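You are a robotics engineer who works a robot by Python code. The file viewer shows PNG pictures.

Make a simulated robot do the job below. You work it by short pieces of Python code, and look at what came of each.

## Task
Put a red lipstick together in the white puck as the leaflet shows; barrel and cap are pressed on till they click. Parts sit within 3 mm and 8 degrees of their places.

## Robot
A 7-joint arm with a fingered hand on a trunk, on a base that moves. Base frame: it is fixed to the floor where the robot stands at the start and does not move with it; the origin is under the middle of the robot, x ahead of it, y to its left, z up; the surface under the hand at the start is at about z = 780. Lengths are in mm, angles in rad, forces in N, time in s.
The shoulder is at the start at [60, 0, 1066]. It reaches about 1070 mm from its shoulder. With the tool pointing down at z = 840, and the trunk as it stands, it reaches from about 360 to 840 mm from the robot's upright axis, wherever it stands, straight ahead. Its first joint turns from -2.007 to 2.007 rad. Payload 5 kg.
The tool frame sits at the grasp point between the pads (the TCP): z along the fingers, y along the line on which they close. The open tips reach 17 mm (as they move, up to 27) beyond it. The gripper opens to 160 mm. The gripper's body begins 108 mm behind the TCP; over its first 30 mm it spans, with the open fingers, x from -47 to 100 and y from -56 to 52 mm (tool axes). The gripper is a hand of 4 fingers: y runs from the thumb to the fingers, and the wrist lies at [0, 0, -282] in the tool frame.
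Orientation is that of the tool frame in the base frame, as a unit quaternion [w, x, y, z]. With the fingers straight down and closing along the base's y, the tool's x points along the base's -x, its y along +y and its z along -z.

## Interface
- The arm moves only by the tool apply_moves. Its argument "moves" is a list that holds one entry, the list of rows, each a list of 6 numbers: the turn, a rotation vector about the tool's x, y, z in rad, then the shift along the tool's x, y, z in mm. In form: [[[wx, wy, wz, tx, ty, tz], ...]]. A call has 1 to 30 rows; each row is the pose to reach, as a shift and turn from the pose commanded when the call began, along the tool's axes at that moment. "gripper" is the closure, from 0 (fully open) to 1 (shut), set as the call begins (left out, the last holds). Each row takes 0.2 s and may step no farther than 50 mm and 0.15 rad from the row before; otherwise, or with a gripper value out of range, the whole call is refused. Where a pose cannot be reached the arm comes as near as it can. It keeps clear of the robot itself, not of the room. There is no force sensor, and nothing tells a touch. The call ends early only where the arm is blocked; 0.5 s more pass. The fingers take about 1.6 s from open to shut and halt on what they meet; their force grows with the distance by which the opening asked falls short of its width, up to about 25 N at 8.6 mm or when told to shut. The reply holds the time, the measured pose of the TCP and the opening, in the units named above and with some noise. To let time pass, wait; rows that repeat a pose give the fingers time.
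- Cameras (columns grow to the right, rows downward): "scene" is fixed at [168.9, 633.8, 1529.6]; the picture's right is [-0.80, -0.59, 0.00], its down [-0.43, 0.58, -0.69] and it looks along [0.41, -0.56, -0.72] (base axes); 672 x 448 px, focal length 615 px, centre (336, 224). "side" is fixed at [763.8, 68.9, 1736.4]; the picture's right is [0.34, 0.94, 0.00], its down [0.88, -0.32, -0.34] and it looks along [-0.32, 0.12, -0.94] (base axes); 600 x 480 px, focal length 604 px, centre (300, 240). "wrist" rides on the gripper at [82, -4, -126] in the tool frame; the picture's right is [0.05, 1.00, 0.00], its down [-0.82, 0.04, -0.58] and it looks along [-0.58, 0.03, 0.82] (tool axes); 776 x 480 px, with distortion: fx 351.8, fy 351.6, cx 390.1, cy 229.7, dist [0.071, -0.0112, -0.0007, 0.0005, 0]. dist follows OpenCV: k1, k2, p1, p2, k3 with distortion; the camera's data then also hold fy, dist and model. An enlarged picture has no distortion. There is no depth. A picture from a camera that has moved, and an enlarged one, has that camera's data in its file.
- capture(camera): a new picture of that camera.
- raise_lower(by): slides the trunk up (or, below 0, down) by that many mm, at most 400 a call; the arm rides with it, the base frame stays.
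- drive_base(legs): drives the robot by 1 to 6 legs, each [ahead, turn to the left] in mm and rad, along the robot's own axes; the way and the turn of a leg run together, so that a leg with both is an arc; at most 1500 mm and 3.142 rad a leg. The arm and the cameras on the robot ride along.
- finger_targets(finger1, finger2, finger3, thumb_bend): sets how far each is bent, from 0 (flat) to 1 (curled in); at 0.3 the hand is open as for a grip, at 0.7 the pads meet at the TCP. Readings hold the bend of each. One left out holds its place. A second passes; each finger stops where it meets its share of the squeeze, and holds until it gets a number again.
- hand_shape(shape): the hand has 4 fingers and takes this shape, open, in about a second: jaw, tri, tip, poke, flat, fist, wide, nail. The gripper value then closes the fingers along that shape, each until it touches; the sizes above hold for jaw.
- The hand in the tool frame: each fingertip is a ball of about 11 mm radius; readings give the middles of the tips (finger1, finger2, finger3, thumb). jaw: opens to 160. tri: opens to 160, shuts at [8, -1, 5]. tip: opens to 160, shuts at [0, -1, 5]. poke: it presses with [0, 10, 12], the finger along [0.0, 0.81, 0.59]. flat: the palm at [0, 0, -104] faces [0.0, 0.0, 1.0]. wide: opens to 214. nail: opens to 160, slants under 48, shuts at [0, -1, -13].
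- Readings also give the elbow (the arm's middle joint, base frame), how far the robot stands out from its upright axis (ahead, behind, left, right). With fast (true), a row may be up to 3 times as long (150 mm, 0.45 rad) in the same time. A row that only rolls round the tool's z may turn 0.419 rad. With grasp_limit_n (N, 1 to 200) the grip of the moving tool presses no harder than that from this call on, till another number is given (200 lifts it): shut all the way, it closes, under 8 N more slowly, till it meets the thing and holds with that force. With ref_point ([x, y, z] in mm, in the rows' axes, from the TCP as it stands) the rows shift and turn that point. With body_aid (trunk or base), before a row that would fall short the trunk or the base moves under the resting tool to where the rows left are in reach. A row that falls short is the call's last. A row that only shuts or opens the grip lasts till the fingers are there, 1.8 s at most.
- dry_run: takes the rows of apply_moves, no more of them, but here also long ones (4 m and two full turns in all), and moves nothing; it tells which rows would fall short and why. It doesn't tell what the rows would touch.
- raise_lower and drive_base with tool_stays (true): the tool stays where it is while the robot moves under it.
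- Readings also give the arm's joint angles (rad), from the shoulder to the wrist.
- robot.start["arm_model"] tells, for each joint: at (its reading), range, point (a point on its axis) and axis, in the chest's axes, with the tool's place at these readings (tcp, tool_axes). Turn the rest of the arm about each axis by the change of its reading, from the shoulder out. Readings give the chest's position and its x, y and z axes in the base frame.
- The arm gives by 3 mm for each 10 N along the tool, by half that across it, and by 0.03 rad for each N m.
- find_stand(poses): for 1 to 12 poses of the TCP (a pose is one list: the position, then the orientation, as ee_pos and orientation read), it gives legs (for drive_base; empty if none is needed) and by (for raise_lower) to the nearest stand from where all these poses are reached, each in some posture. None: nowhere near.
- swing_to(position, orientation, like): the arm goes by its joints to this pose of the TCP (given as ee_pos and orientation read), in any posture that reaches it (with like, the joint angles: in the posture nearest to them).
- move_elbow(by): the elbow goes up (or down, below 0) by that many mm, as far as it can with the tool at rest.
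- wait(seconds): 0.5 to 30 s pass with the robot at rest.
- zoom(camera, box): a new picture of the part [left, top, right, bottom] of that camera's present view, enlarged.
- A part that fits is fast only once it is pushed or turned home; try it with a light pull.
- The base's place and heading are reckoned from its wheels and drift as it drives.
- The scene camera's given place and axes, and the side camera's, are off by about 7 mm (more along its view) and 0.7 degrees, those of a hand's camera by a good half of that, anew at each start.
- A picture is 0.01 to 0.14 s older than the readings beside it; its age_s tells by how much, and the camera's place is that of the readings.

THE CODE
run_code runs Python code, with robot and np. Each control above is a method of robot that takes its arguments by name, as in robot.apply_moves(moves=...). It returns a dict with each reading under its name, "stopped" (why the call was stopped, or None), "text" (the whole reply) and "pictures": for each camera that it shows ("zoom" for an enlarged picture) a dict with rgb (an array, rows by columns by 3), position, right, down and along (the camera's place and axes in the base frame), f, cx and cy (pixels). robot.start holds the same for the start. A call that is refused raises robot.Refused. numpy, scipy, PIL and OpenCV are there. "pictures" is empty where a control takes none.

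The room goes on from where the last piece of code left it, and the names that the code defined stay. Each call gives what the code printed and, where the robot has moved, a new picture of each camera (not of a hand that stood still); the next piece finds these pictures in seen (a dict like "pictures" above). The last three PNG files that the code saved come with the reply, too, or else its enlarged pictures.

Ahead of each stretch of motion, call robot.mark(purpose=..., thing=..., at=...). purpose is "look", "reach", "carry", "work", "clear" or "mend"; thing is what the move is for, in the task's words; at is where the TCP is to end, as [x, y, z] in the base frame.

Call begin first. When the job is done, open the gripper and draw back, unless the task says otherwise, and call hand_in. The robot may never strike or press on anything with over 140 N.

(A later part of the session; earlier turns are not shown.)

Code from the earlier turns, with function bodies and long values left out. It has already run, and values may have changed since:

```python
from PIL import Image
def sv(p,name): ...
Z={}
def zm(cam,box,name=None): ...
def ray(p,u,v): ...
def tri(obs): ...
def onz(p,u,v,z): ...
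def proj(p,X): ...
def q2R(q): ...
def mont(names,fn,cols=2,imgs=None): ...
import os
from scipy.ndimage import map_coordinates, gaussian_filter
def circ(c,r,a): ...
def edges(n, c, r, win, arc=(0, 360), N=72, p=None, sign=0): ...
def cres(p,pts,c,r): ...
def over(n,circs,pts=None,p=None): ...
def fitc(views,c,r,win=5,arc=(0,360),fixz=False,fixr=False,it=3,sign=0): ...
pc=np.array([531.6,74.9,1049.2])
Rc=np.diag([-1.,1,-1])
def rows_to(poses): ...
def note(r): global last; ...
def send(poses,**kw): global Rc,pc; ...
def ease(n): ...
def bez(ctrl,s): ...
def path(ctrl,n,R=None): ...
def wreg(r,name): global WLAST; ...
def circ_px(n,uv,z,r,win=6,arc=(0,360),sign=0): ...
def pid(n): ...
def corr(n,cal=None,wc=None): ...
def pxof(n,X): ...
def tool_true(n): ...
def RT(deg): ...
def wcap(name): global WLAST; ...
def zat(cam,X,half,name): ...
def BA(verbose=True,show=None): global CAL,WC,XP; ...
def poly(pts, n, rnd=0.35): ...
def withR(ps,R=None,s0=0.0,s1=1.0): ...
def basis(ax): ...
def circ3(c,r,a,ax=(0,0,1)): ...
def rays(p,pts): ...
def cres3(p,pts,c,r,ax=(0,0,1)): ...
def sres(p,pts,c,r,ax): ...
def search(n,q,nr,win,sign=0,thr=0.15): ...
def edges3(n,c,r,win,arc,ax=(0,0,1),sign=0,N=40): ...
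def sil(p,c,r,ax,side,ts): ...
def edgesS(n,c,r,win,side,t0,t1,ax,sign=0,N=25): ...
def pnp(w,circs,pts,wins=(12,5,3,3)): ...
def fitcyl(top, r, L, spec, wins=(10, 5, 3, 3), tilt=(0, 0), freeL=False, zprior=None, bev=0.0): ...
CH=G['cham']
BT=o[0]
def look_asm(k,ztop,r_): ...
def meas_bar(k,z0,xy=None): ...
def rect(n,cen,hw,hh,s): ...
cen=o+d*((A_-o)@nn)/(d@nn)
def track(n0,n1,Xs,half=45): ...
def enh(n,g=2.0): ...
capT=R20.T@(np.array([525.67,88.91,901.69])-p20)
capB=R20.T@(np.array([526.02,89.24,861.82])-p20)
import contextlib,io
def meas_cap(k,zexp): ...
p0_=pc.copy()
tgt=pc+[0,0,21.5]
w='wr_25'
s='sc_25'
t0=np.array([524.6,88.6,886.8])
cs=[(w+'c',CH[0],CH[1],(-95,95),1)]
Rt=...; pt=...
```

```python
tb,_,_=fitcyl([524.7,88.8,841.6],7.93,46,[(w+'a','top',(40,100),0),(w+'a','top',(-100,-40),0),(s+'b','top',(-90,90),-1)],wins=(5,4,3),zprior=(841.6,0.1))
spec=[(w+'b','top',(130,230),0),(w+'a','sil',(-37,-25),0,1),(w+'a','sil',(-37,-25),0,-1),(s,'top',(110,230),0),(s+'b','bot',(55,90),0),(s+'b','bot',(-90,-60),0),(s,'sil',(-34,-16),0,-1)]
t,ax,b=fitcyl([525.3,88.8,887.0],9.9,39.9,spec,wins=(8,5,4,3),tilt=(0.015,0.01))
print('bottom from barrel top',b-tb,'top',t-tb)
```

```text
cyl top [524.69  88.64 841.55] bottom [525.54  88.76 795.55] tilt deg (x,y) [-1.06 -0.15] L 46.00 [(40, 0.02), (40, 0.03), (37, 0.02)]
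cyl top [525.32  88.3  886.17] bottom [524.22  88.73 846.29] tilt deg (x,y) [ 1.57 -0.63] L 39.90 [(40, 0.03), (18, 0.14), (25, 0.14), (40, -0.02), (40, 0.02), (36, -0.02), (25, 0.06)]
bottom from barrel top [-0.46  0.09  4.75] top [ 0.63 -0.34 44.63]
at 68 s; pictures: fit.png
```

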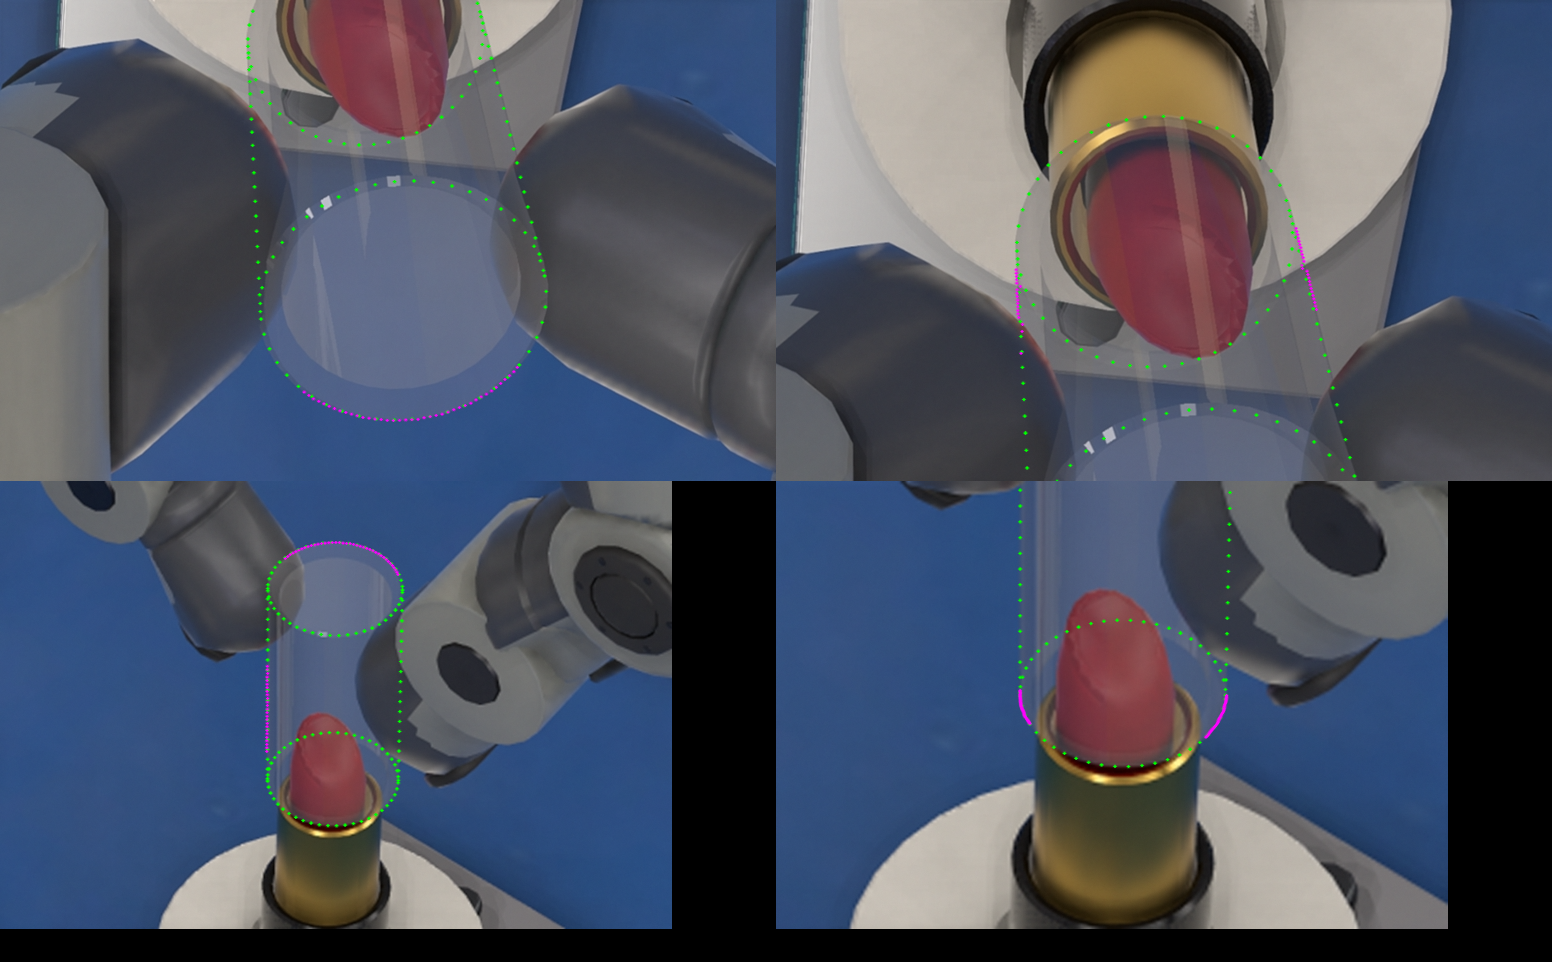

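```python
p1=pc+[0.1,0.1,0]
dz=[0.3,1.2,2.8,4.8,7,9]
tgt=p1-[0,0,dz[-1]]
robot.mark(purpose='mend',thing='clear cap',at=tgt.tolist())
r=send(withR([p1-[0,0,d] for d in dz],RT(4.0),0,0.4))
def meas_cap2(k,zc):
    w='wr_%d'%k; s='sc_%d'%k; t0=np.array([524.8,88.7,zc])
    wcap(w)
    zat('wrist',t0-[0,0,36],38,w+'a');zat('wrist',t0-[0,0,8],40,w+'b');zat('wrist',CH[0],40,w+'c');zat('scene',t0-[0,0,24],22,s);zat('scene',[524.8,88.7,830],14,s+'b')
    cs=[(w+'c',CH[0],CH[1],(-95,95),1)]
    with contextlib.redirect_stdout(io.StringIO()): pnp(w,cs,[],wins=(18,8))
    pt,Rt=pnp(w,cs+[(w+'c',np.array([525.0,88.85,806.5]),25.9,(60,85),0),(w+'c',np.array([525.0,88.85,806.5]),25.9,(-85,-60),0)],[],wins=(5,3,3))
    t1=pt+Rt@capT; print('rigid',t1)
    tb,_,_=fitcyl([524.7,88.7,841.5],7.93,46,[(w+'a','top',(-90,90),0),(s+'b','top',(-80,20),-1)],wins=(10,5,3))
    with contextlib.redirect_stdout(io.StringIO()): t,ax,b=fitcyl([t1[0],t1[1],zc],9.9,39.9,[(w+'b','top',(140,220),0),(s,'top',(110,230),0)],wins=(14,6,4,3))
    spec=[(w+'b','top',(140,220),0),(s,'top',(110,230),0),(s,'sil',(-30,-14),0,-1),(w+'a','sil',(-34,-24),0,1),(w+'a','sil',(-34,-26),0,-1)]
    t,ax,b=fitcyl(t,9.9,39.9,spec,wins=(6,4,3),tilt=(t[:2]-tb[:2])/(t[2]-tb[2])*0.5)
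    mont(None,'b.png',imgs=[enh(w+'a',1.5),enh(s+'b',1.5)])
    return t,ax,b,tb
p25,R25=tool_true('wr_25'); capT=R25.T@(t-p25); capB=R25.T@(b-p25)
t,ax,b,tb=meas_cap2(26,877.2)
```

```text
t 69.7 cmd [525.   89.6 875.7] ee [524.5, 87.6, 876.4] rot err [1.4 0.5 0. ] w 15.0 stopped None 
 tips [[30.1, 95.3, 4.0], [0.2, 15.9, 5.9], [-30.7, 93.8, 5.1], [0.2, -21.5, 3.0]] bend [0.27, 0.68, 0.27, 0.65] 
 q [-0.353, 0.323, -0.178, 2.082, -0.131, 0.784, -0.073] chest [0.0, -0.2, 1066.1]
pnp wr_26 [-0.15  0.4   0.8 ] [ 0.15 -0.1  -0.02] circ res [(40, 0.007), (40, -0.013), (36, 0.009)] pts []
  tool [524.24  89.3  877.6 ] off [-0.76 -0.3   1.9 ] rot [0.8  1.58 0.06]
rigid [523.75  87.63 879.01]
cyl top [524.1   88.65 841.52] bottom [524.71  89.46 795.53] tilt deg (x,y) [-0.77 -1.01] L 46.00 [(19, 0.0), (39, 0.01)]
cyl top [523.44  87.81 879.48] bottom [523.47  88.9  839.59] tilt deg (x,y) [-0.04 -1.57] L 39.90 [(40, 0.01), (40, -0.02), (25, -0.02), (15, 0.07), (25, 0.05)]
at 70 s; pictures: scene, wrist, side, fit.png, b.png
```

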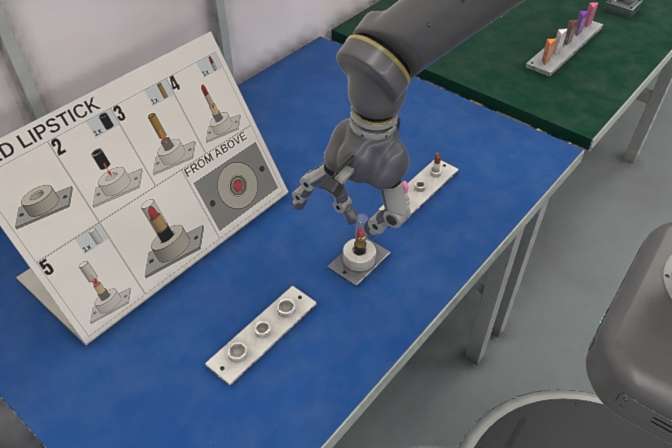

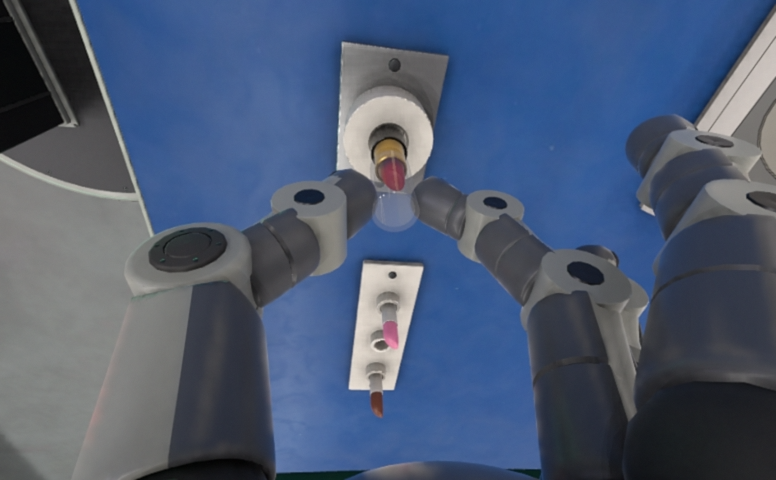

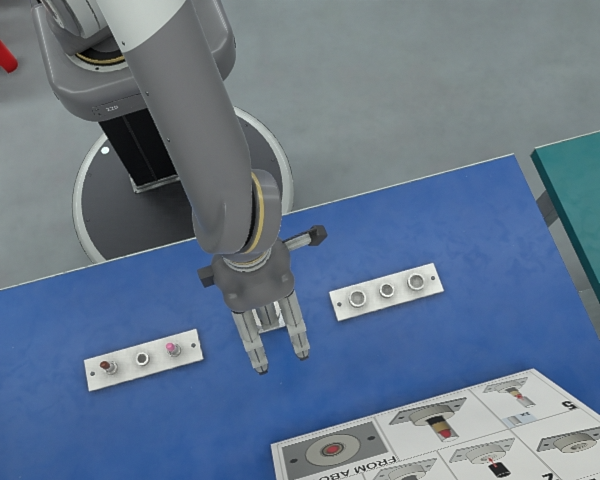

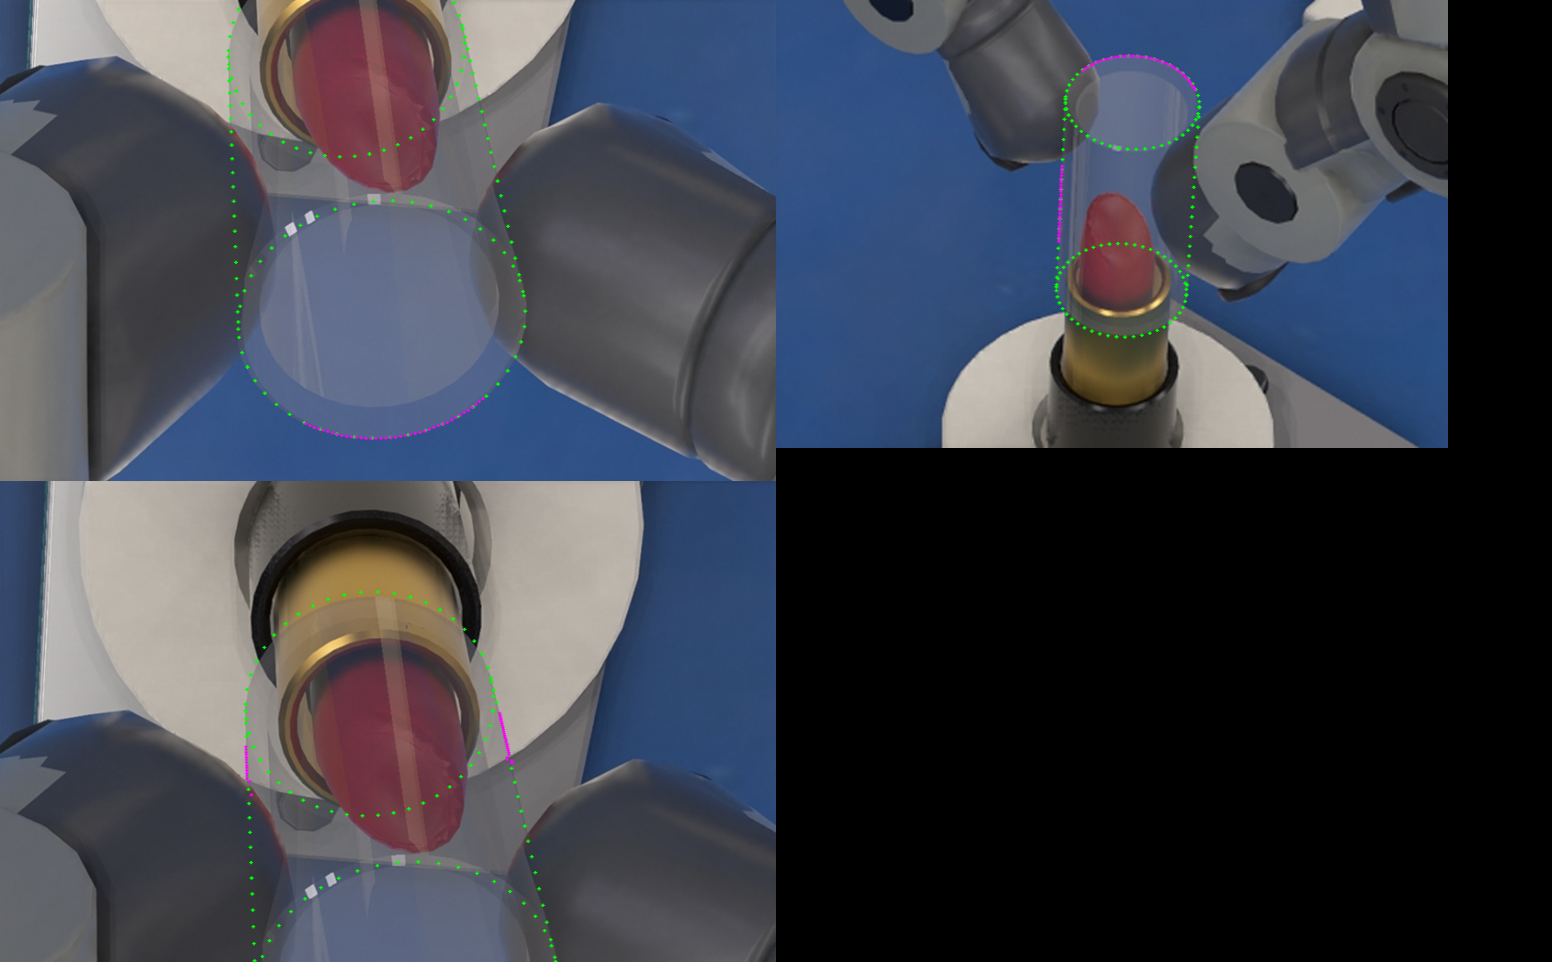

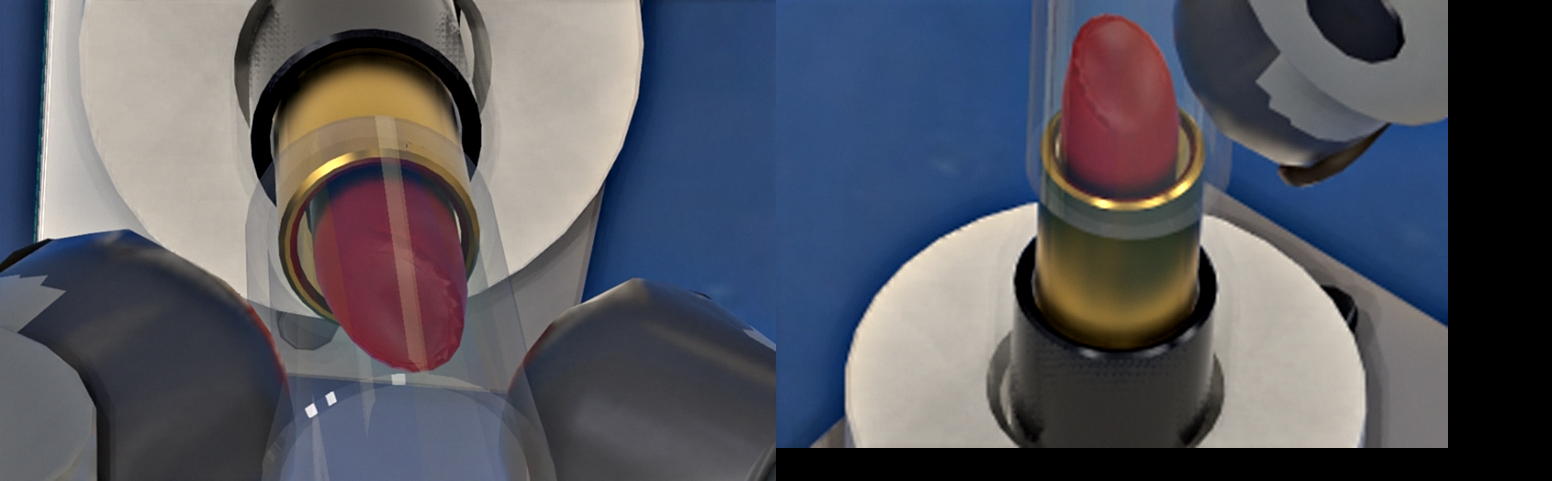

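```python
zs=[875.7,875,873,870,867,864,861.5,859,856.5,854,852,850.6,850.2,850.2]
seq=[np.array([np.interp(z,[850,860,872,875.7],[524.9,525.2,525.6,525.6]),90.3,z]) for z in zs]
robot.mark(purpose='work',thing='clear cap',at=seq[-1].tolist())
r=send([(p,Rc) for p in seq],gripper=1.0,grasp_limit_n=25)
t,ax,b,tb=meas_cap2(27,862.6)
```

```text
t 72.6 cmd [524.91  90.3  850.2 ] ee [525.6, 91.3, 858.7] rot err [ 4.3 -2.3 -1.3] w 16.9 stopped None 
 tips [[30.1, 95.3, 4.0], [0.2, 15.9, 5.9], [-29.2, 94.8, 3.8], [0.9, -20.0, 2.8]] bend [0.27, 0.68, 0.27, 0.65] 
 q [-0.346, 0.363, -0.169, 2.087, -0.105, 0.726, -0.063] chest [-0.7, -0.4, 1066.3]
pnp wr_27 [-0.32 -0.07  0.73] [-0.25  0.15 -0.1 ] circ res [(40, 0.006), (40, -0.014), (36, 0.012)] pts []
  tool [525.39  90.63 858.46] off [0.49 0.33 8.26] rot [ 1.2  -2.44 -4.48]
rigid [524.9   88.96 859.87]
cyl top [525.39  87.42 840.01] bottom [520.19  81.28 794.72] tilt deg (x,y) [6.58 7.77] L 46.00 [(33, -0.02), (27, 0.0)]
cyl top [525.44  89.05 862.43] bottom [525.28  89.45 822.53] tilt deg (x,y) [ 0.23 -0.58] L 39.90 [(40, 0.06), (40, -0.05), (24, 0.01), (7, -0.1), (25, -0.02)]
at 73 s; pictures: scene, wrist, side, fit.png, b.png
```

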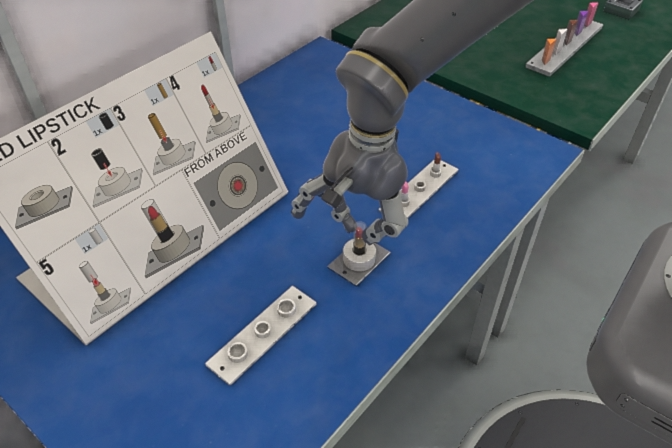

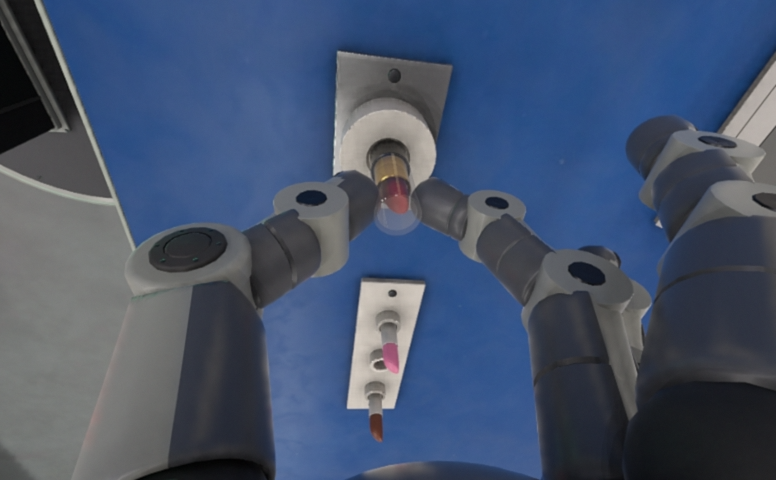

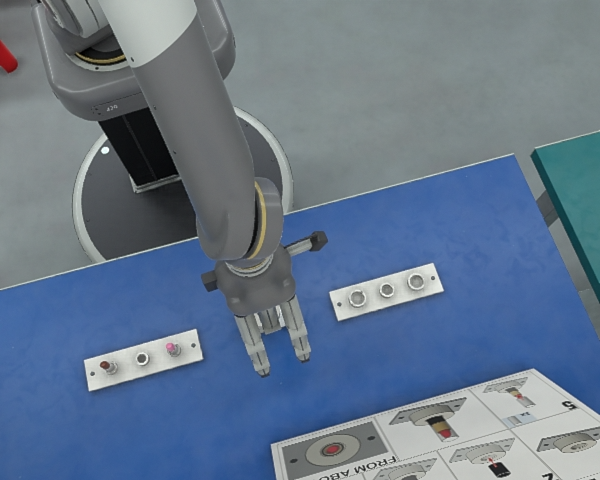

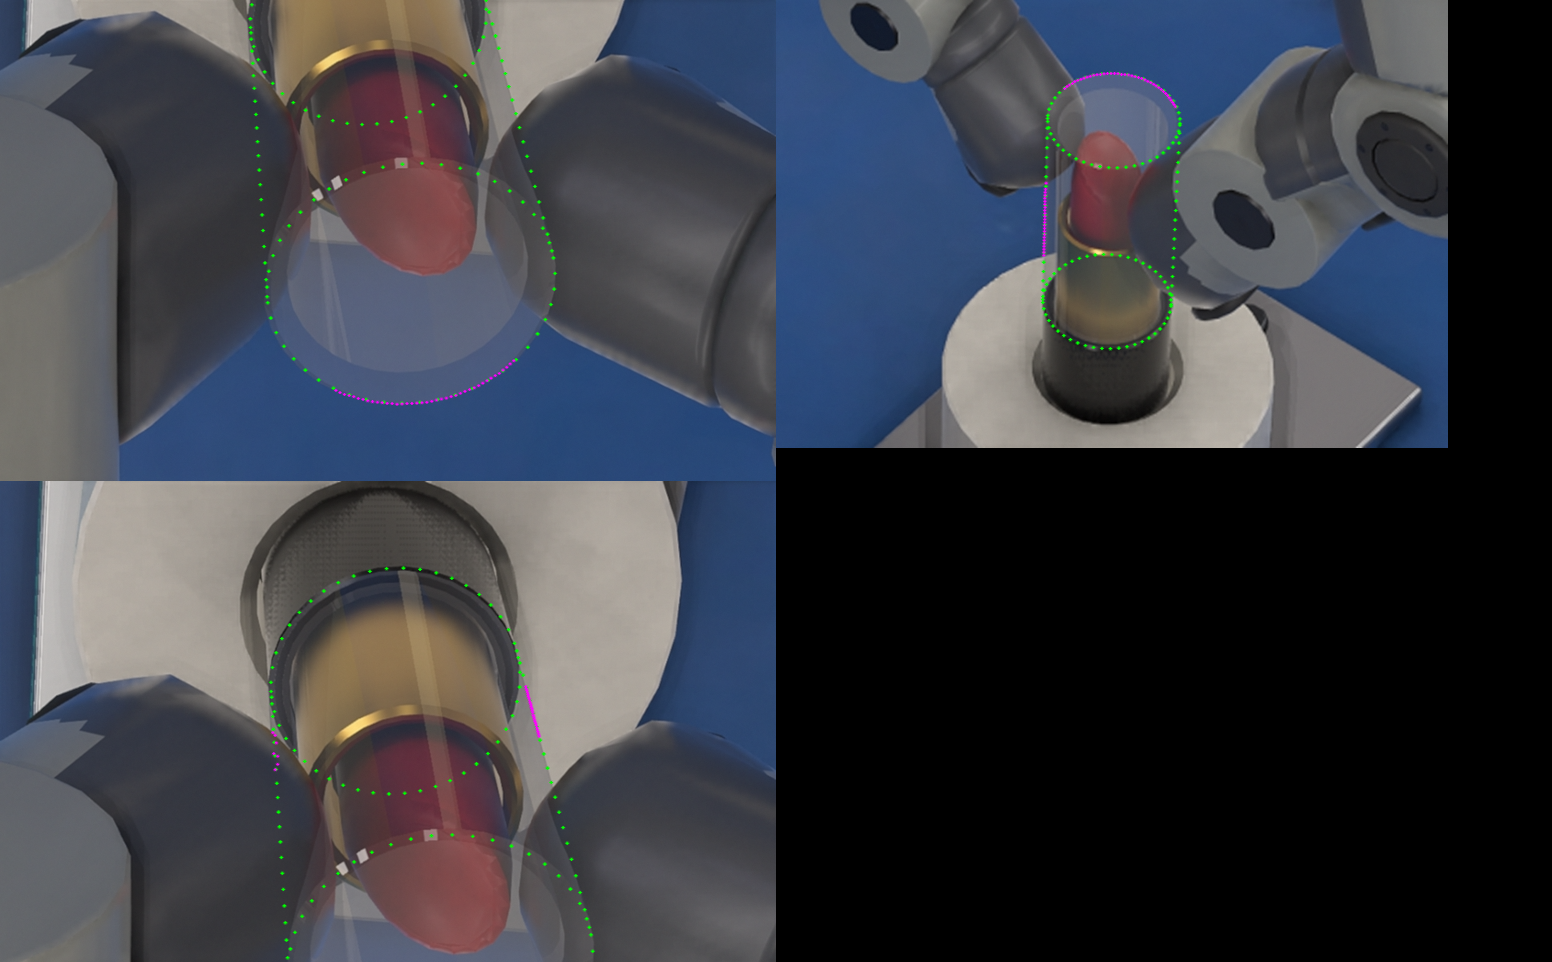

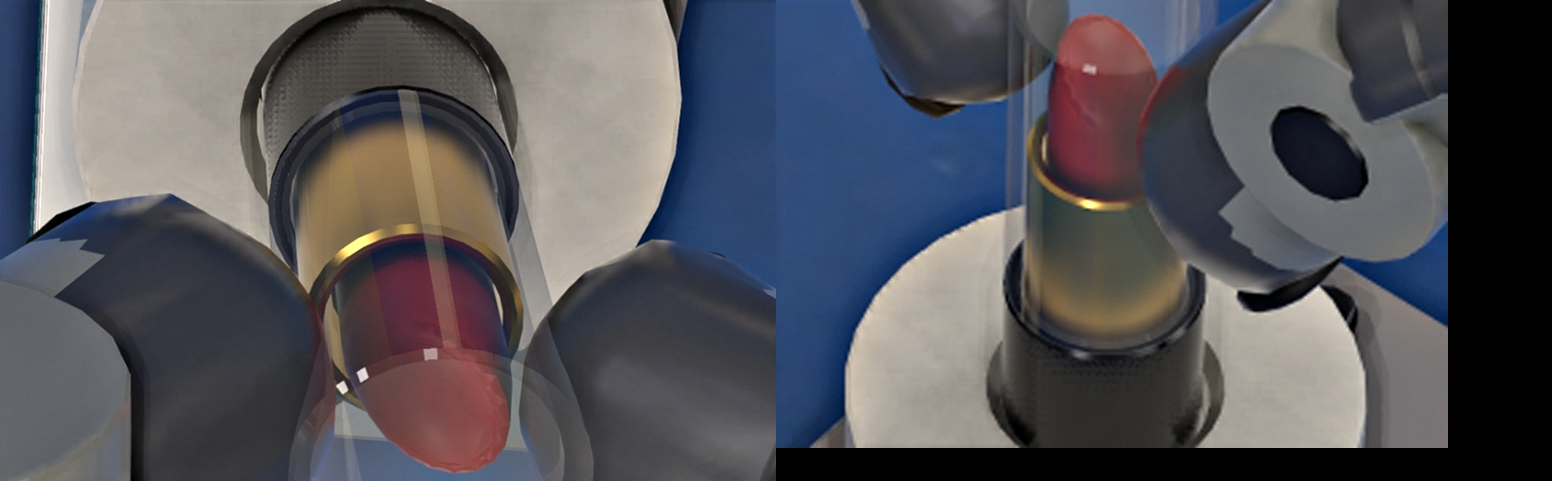

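```python
p0_=pc.copy(); tgt=np.array([525.4,90.3,863.0])
robot.mark(purpose='work',thing='clear cap',at=tgt.tolist())
r=send([(p0_+(tgt-p0_)*s,Rc) for s in ease(6)],gripper=1.0,grasp_limit_n=15)
t,ax,b,tb=meas_cap2(28,865.5)
mont(None,'c.png',imgs=[over('wr_28a',[([524.9,88.8,822.1],9.9)]),over('sc_28b',[([524.9,88.8,822.1],9.9)])])
```

```text
t 74.2 cmd [525.4  90.3 863. ] ee [525.6, 90.0, 863.0] rot err [ 0.  -0.9 -0. ] w 15.8 stopped None 
 tips [[30.2, 95.0, 4.4], [-0.4, 15.2, 5.5], [-29.2, 94.8, 3.8], [0.0, -20.2, 4.3]] bend [0.27, 0.68, 0.27, 0.65] 
 q [-0.349, 0.351, -0.171, 2.086, -0.113, 0.747, -0.065] chest [-0.4, -0.3, 1066.0]
pnp wr_28 [-0.89  1.03  0.34] [ 0.57  0.31 -0.19] circ res [(40, 0.006), (40, -0.014), (37, 0.012)] pts []
  tool [525.25  91.03 863.62] off [-0.15  0.73  0.62] rot [ 0.11  0.22 -1.4 ]
rigid [524.76  89.36 865.03]
cyl top [525.02  87.53 839.26] bottom [517.44  88.12 793.89] tilt deg (x,y) [ 9.57 -0.74] L 46.00 [(33, -0.0), (33, 0.01)]
cyl top [524.52  89.84 865.04] bottom [525.64  84.58 825.5 ] tilt deg (x,y) [-1.62  7.62] L 39.90 [(40, 0.02), (40, -0.03), (12, -0.19), (6, 0.24), (18, 0.12)]
at 74 s; pictures: scene, wrist, side, fit.png, b.png, c.png
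```

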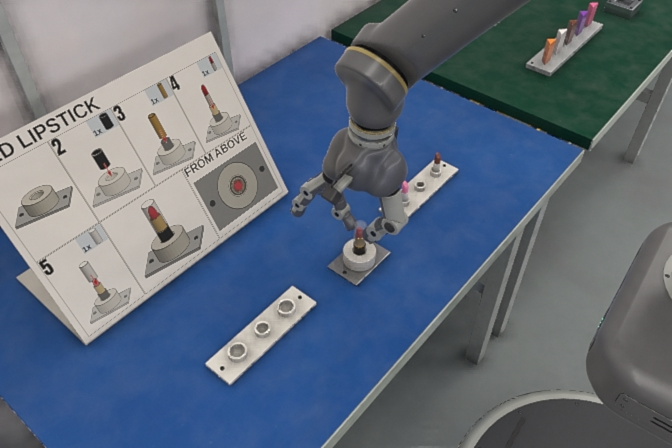

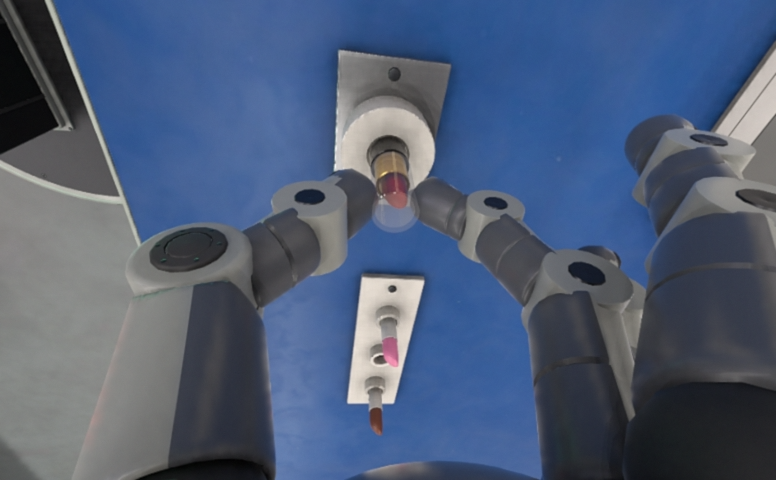

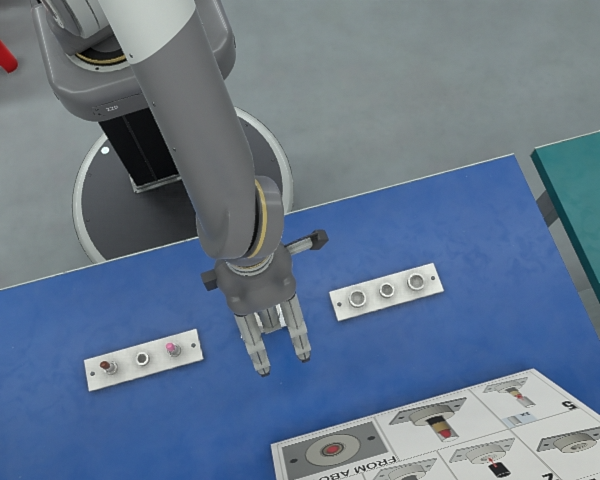

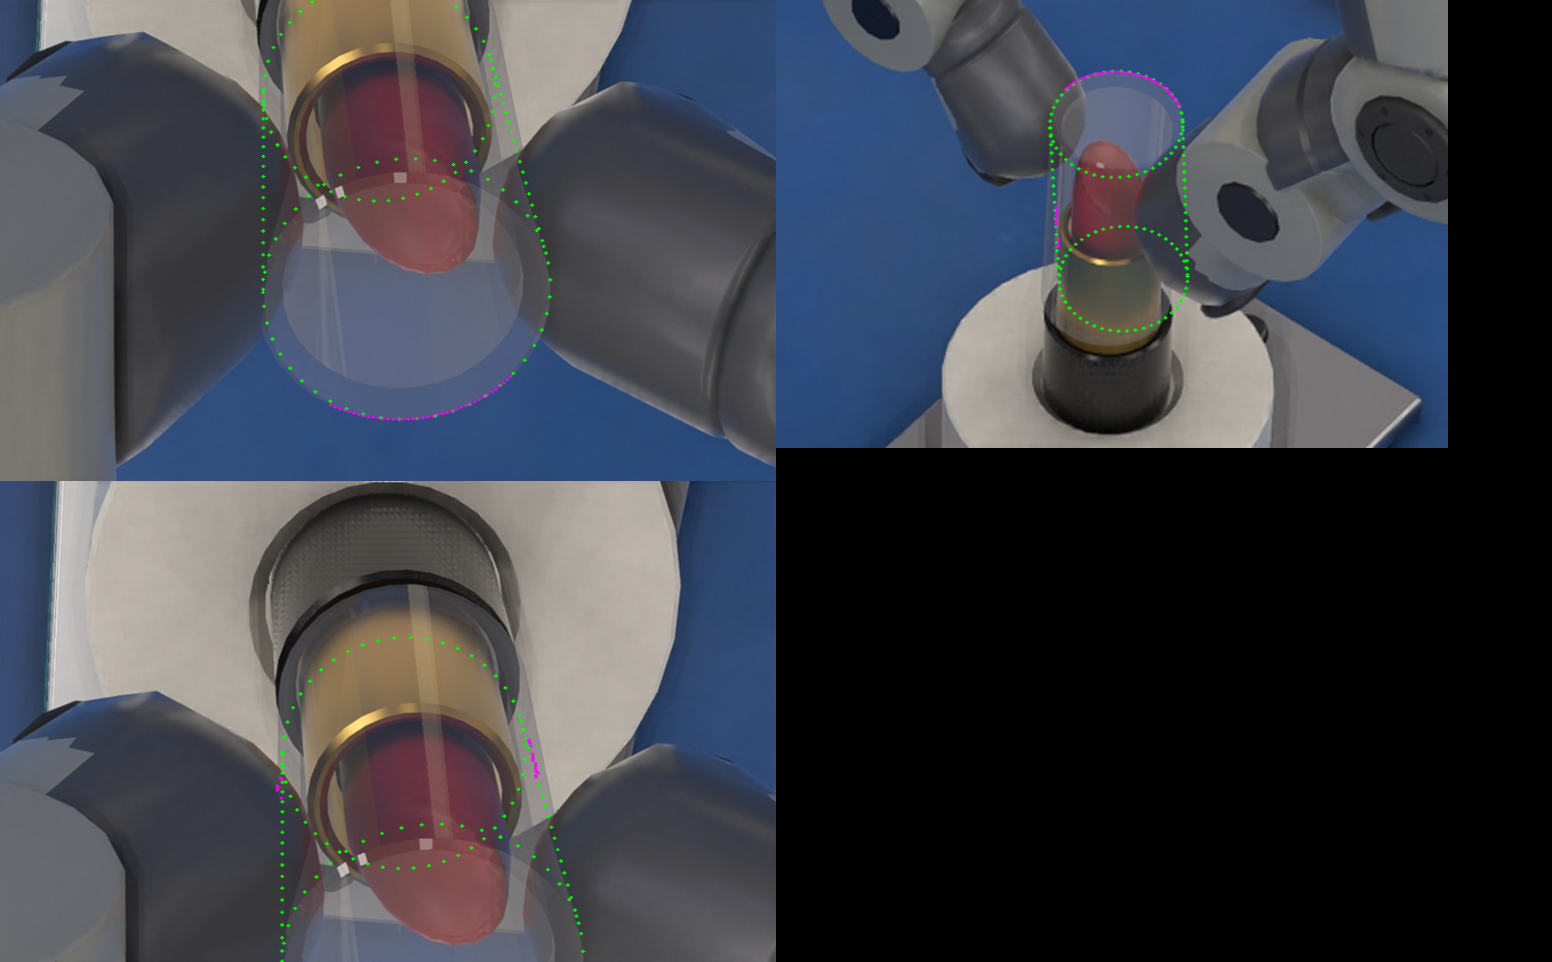

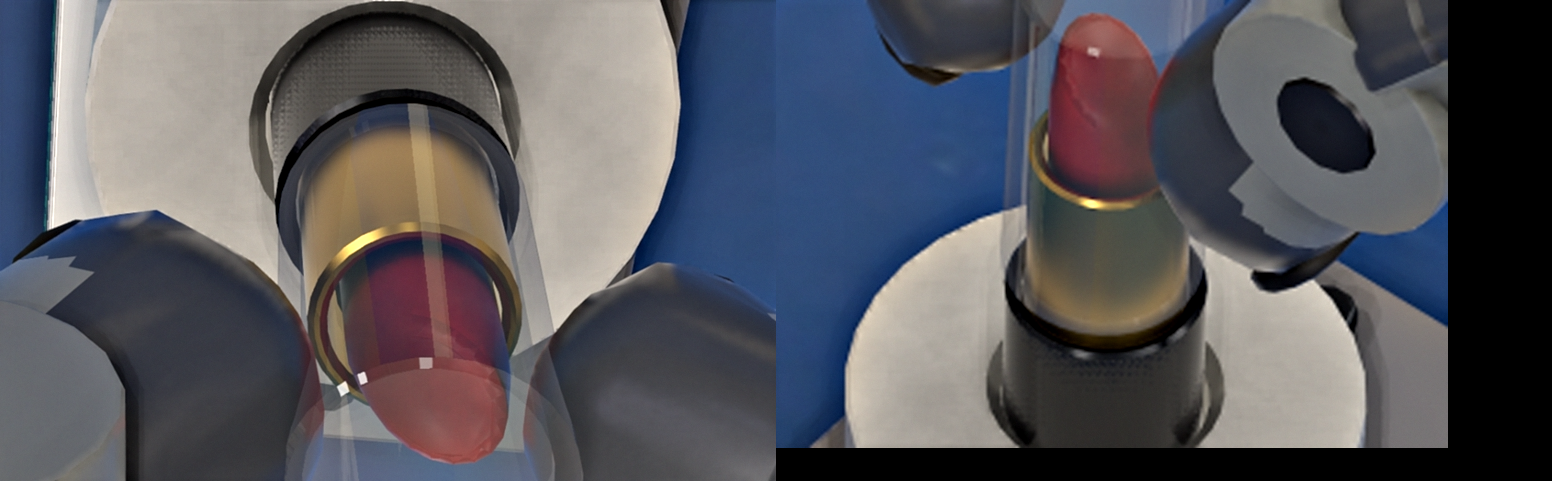

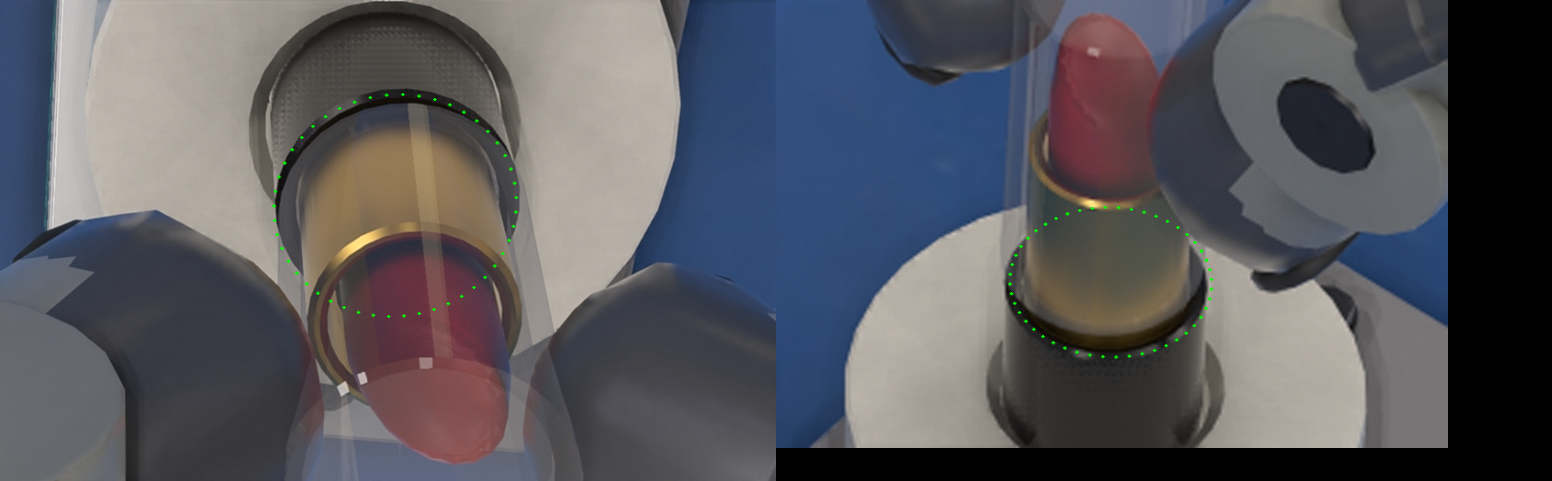

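```python
def prof(img,x,w=4): return np.asarray(img).astype(float)[:,x-w:x+w+1].mean(1)
i1=rect('wr_fin',cen,36,62,16); 
Image.fromarray(np.hstack([i1[120:720,330:830],i1[760:1360,330:830]])).save('a.png')
# barrel and base rims, near edges, in the scene views
for n in ['sc_13b','sc_18b','sc_25b']:
    print(n,[ (z,np.round(proj(corr(n),np.array([524.7,88.75,z])+r_*np.array([-.547,.837,0]))[0],1).tolist()) for z,r_ in [(841.5,7.93),(822.1,9.9),(807,11.8)]])
def crop(n,X,hw,hh,sc=3):
    u,v=proj(corr(n),X)[0]; u=int(u);v=int(v); im=np.asarray(Z[n]['rgb'])
    return np.asarray(Image.fromarray(im).crop((u-hw,v-hh,u+hw,v+hh)).resize((2*hw*sc,2*hh*sc),Image.BICUBIC))
zat('scene',[524.9,88.8,826],9,'sc_28z'); zat('wrist',[524.9,92,824],18,'wr_28z')
mont(None,'b.png',imgs=[enh('sc_28z',1.5),enh('wr_28z',1.5)])
ims=[crop(n,[525,88.8+6,822.6],110,55) for n in ['wr_23a','wr_27a','wr_28a','wr_25a']]+[crop(n,[520,96,822.6],110,55) for n in ['sc_23b','sc_27b','sc_28b','sc_25b']]
mont(None,'c.png',imgs=[np.clip(255*(i/255.)**0.6,0,255).astype(np.uint8) for i in ims])
```

```text
sc_13b [(841.5, [338.5, 198.7]), (822.1, [334.4, 315.0]), (807, [331.3, 405.6])]
sc_18b [(841.5, [338.3, 246.1]), (822.1, [334.6, 350.7]), (807, [331.8, 432.3])]
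sc_25b [(841.5, [339.2, 303.6]), (822.1, [334.0, 453.0]), (807, [330.0, 569.5])]
at 74 s; pictures: a.png, b.png, c.png
```

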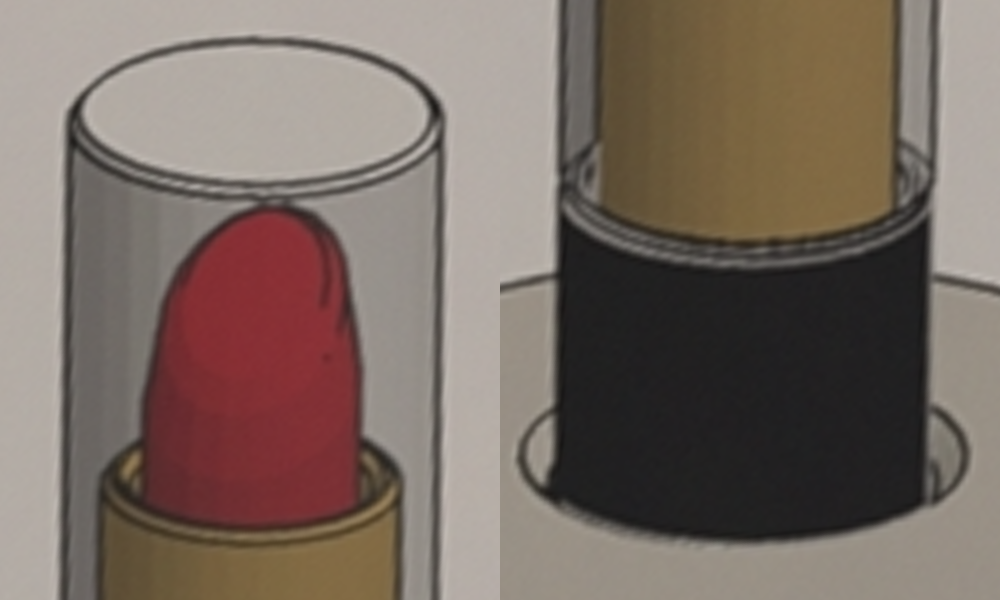

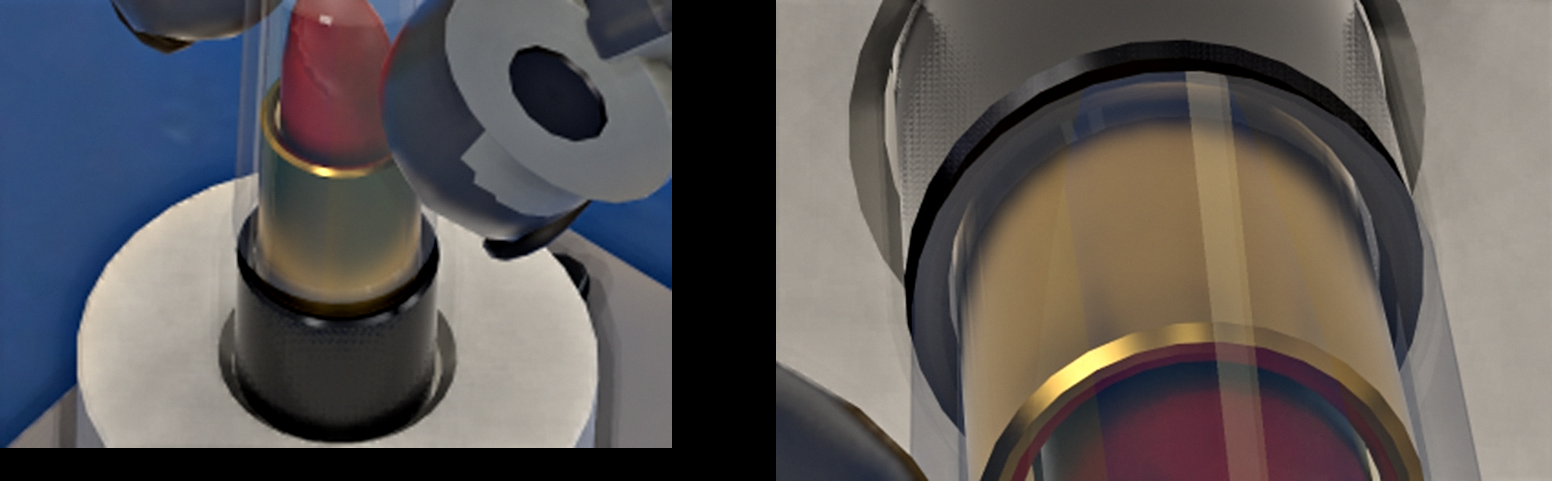

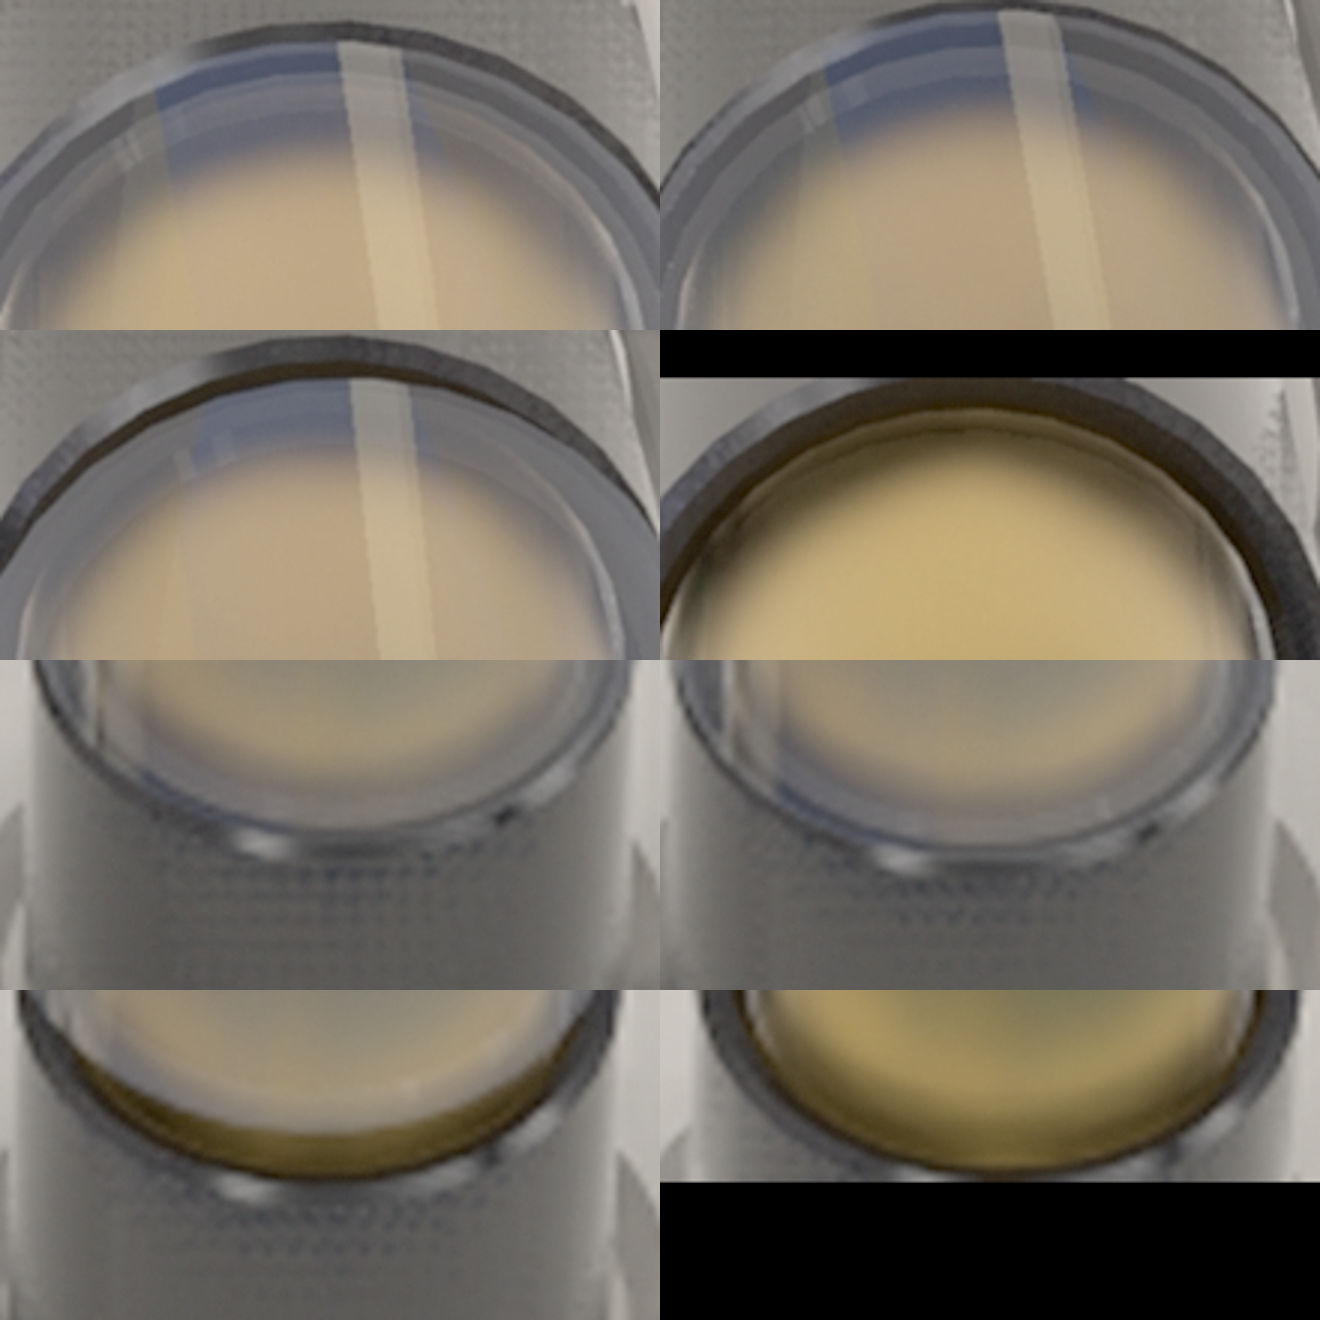

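```python
ims=[crop(n,[525,88.8+2,822.6],150,100,sc=3) for n in ['wr_23a','wr_27a','wr_28a','wr_26a']]
def g(i):
    i=255*(i/255.)**0.7; m=gaussian_filter(i,(30,30,0)); return np.clip(m+1.6*(i-m),0,255).astype(np.uint8)
mont(None,'a.png',imgs=[g(i) for i in ims])
```

```text
at 74 s; pictures: a.png
```

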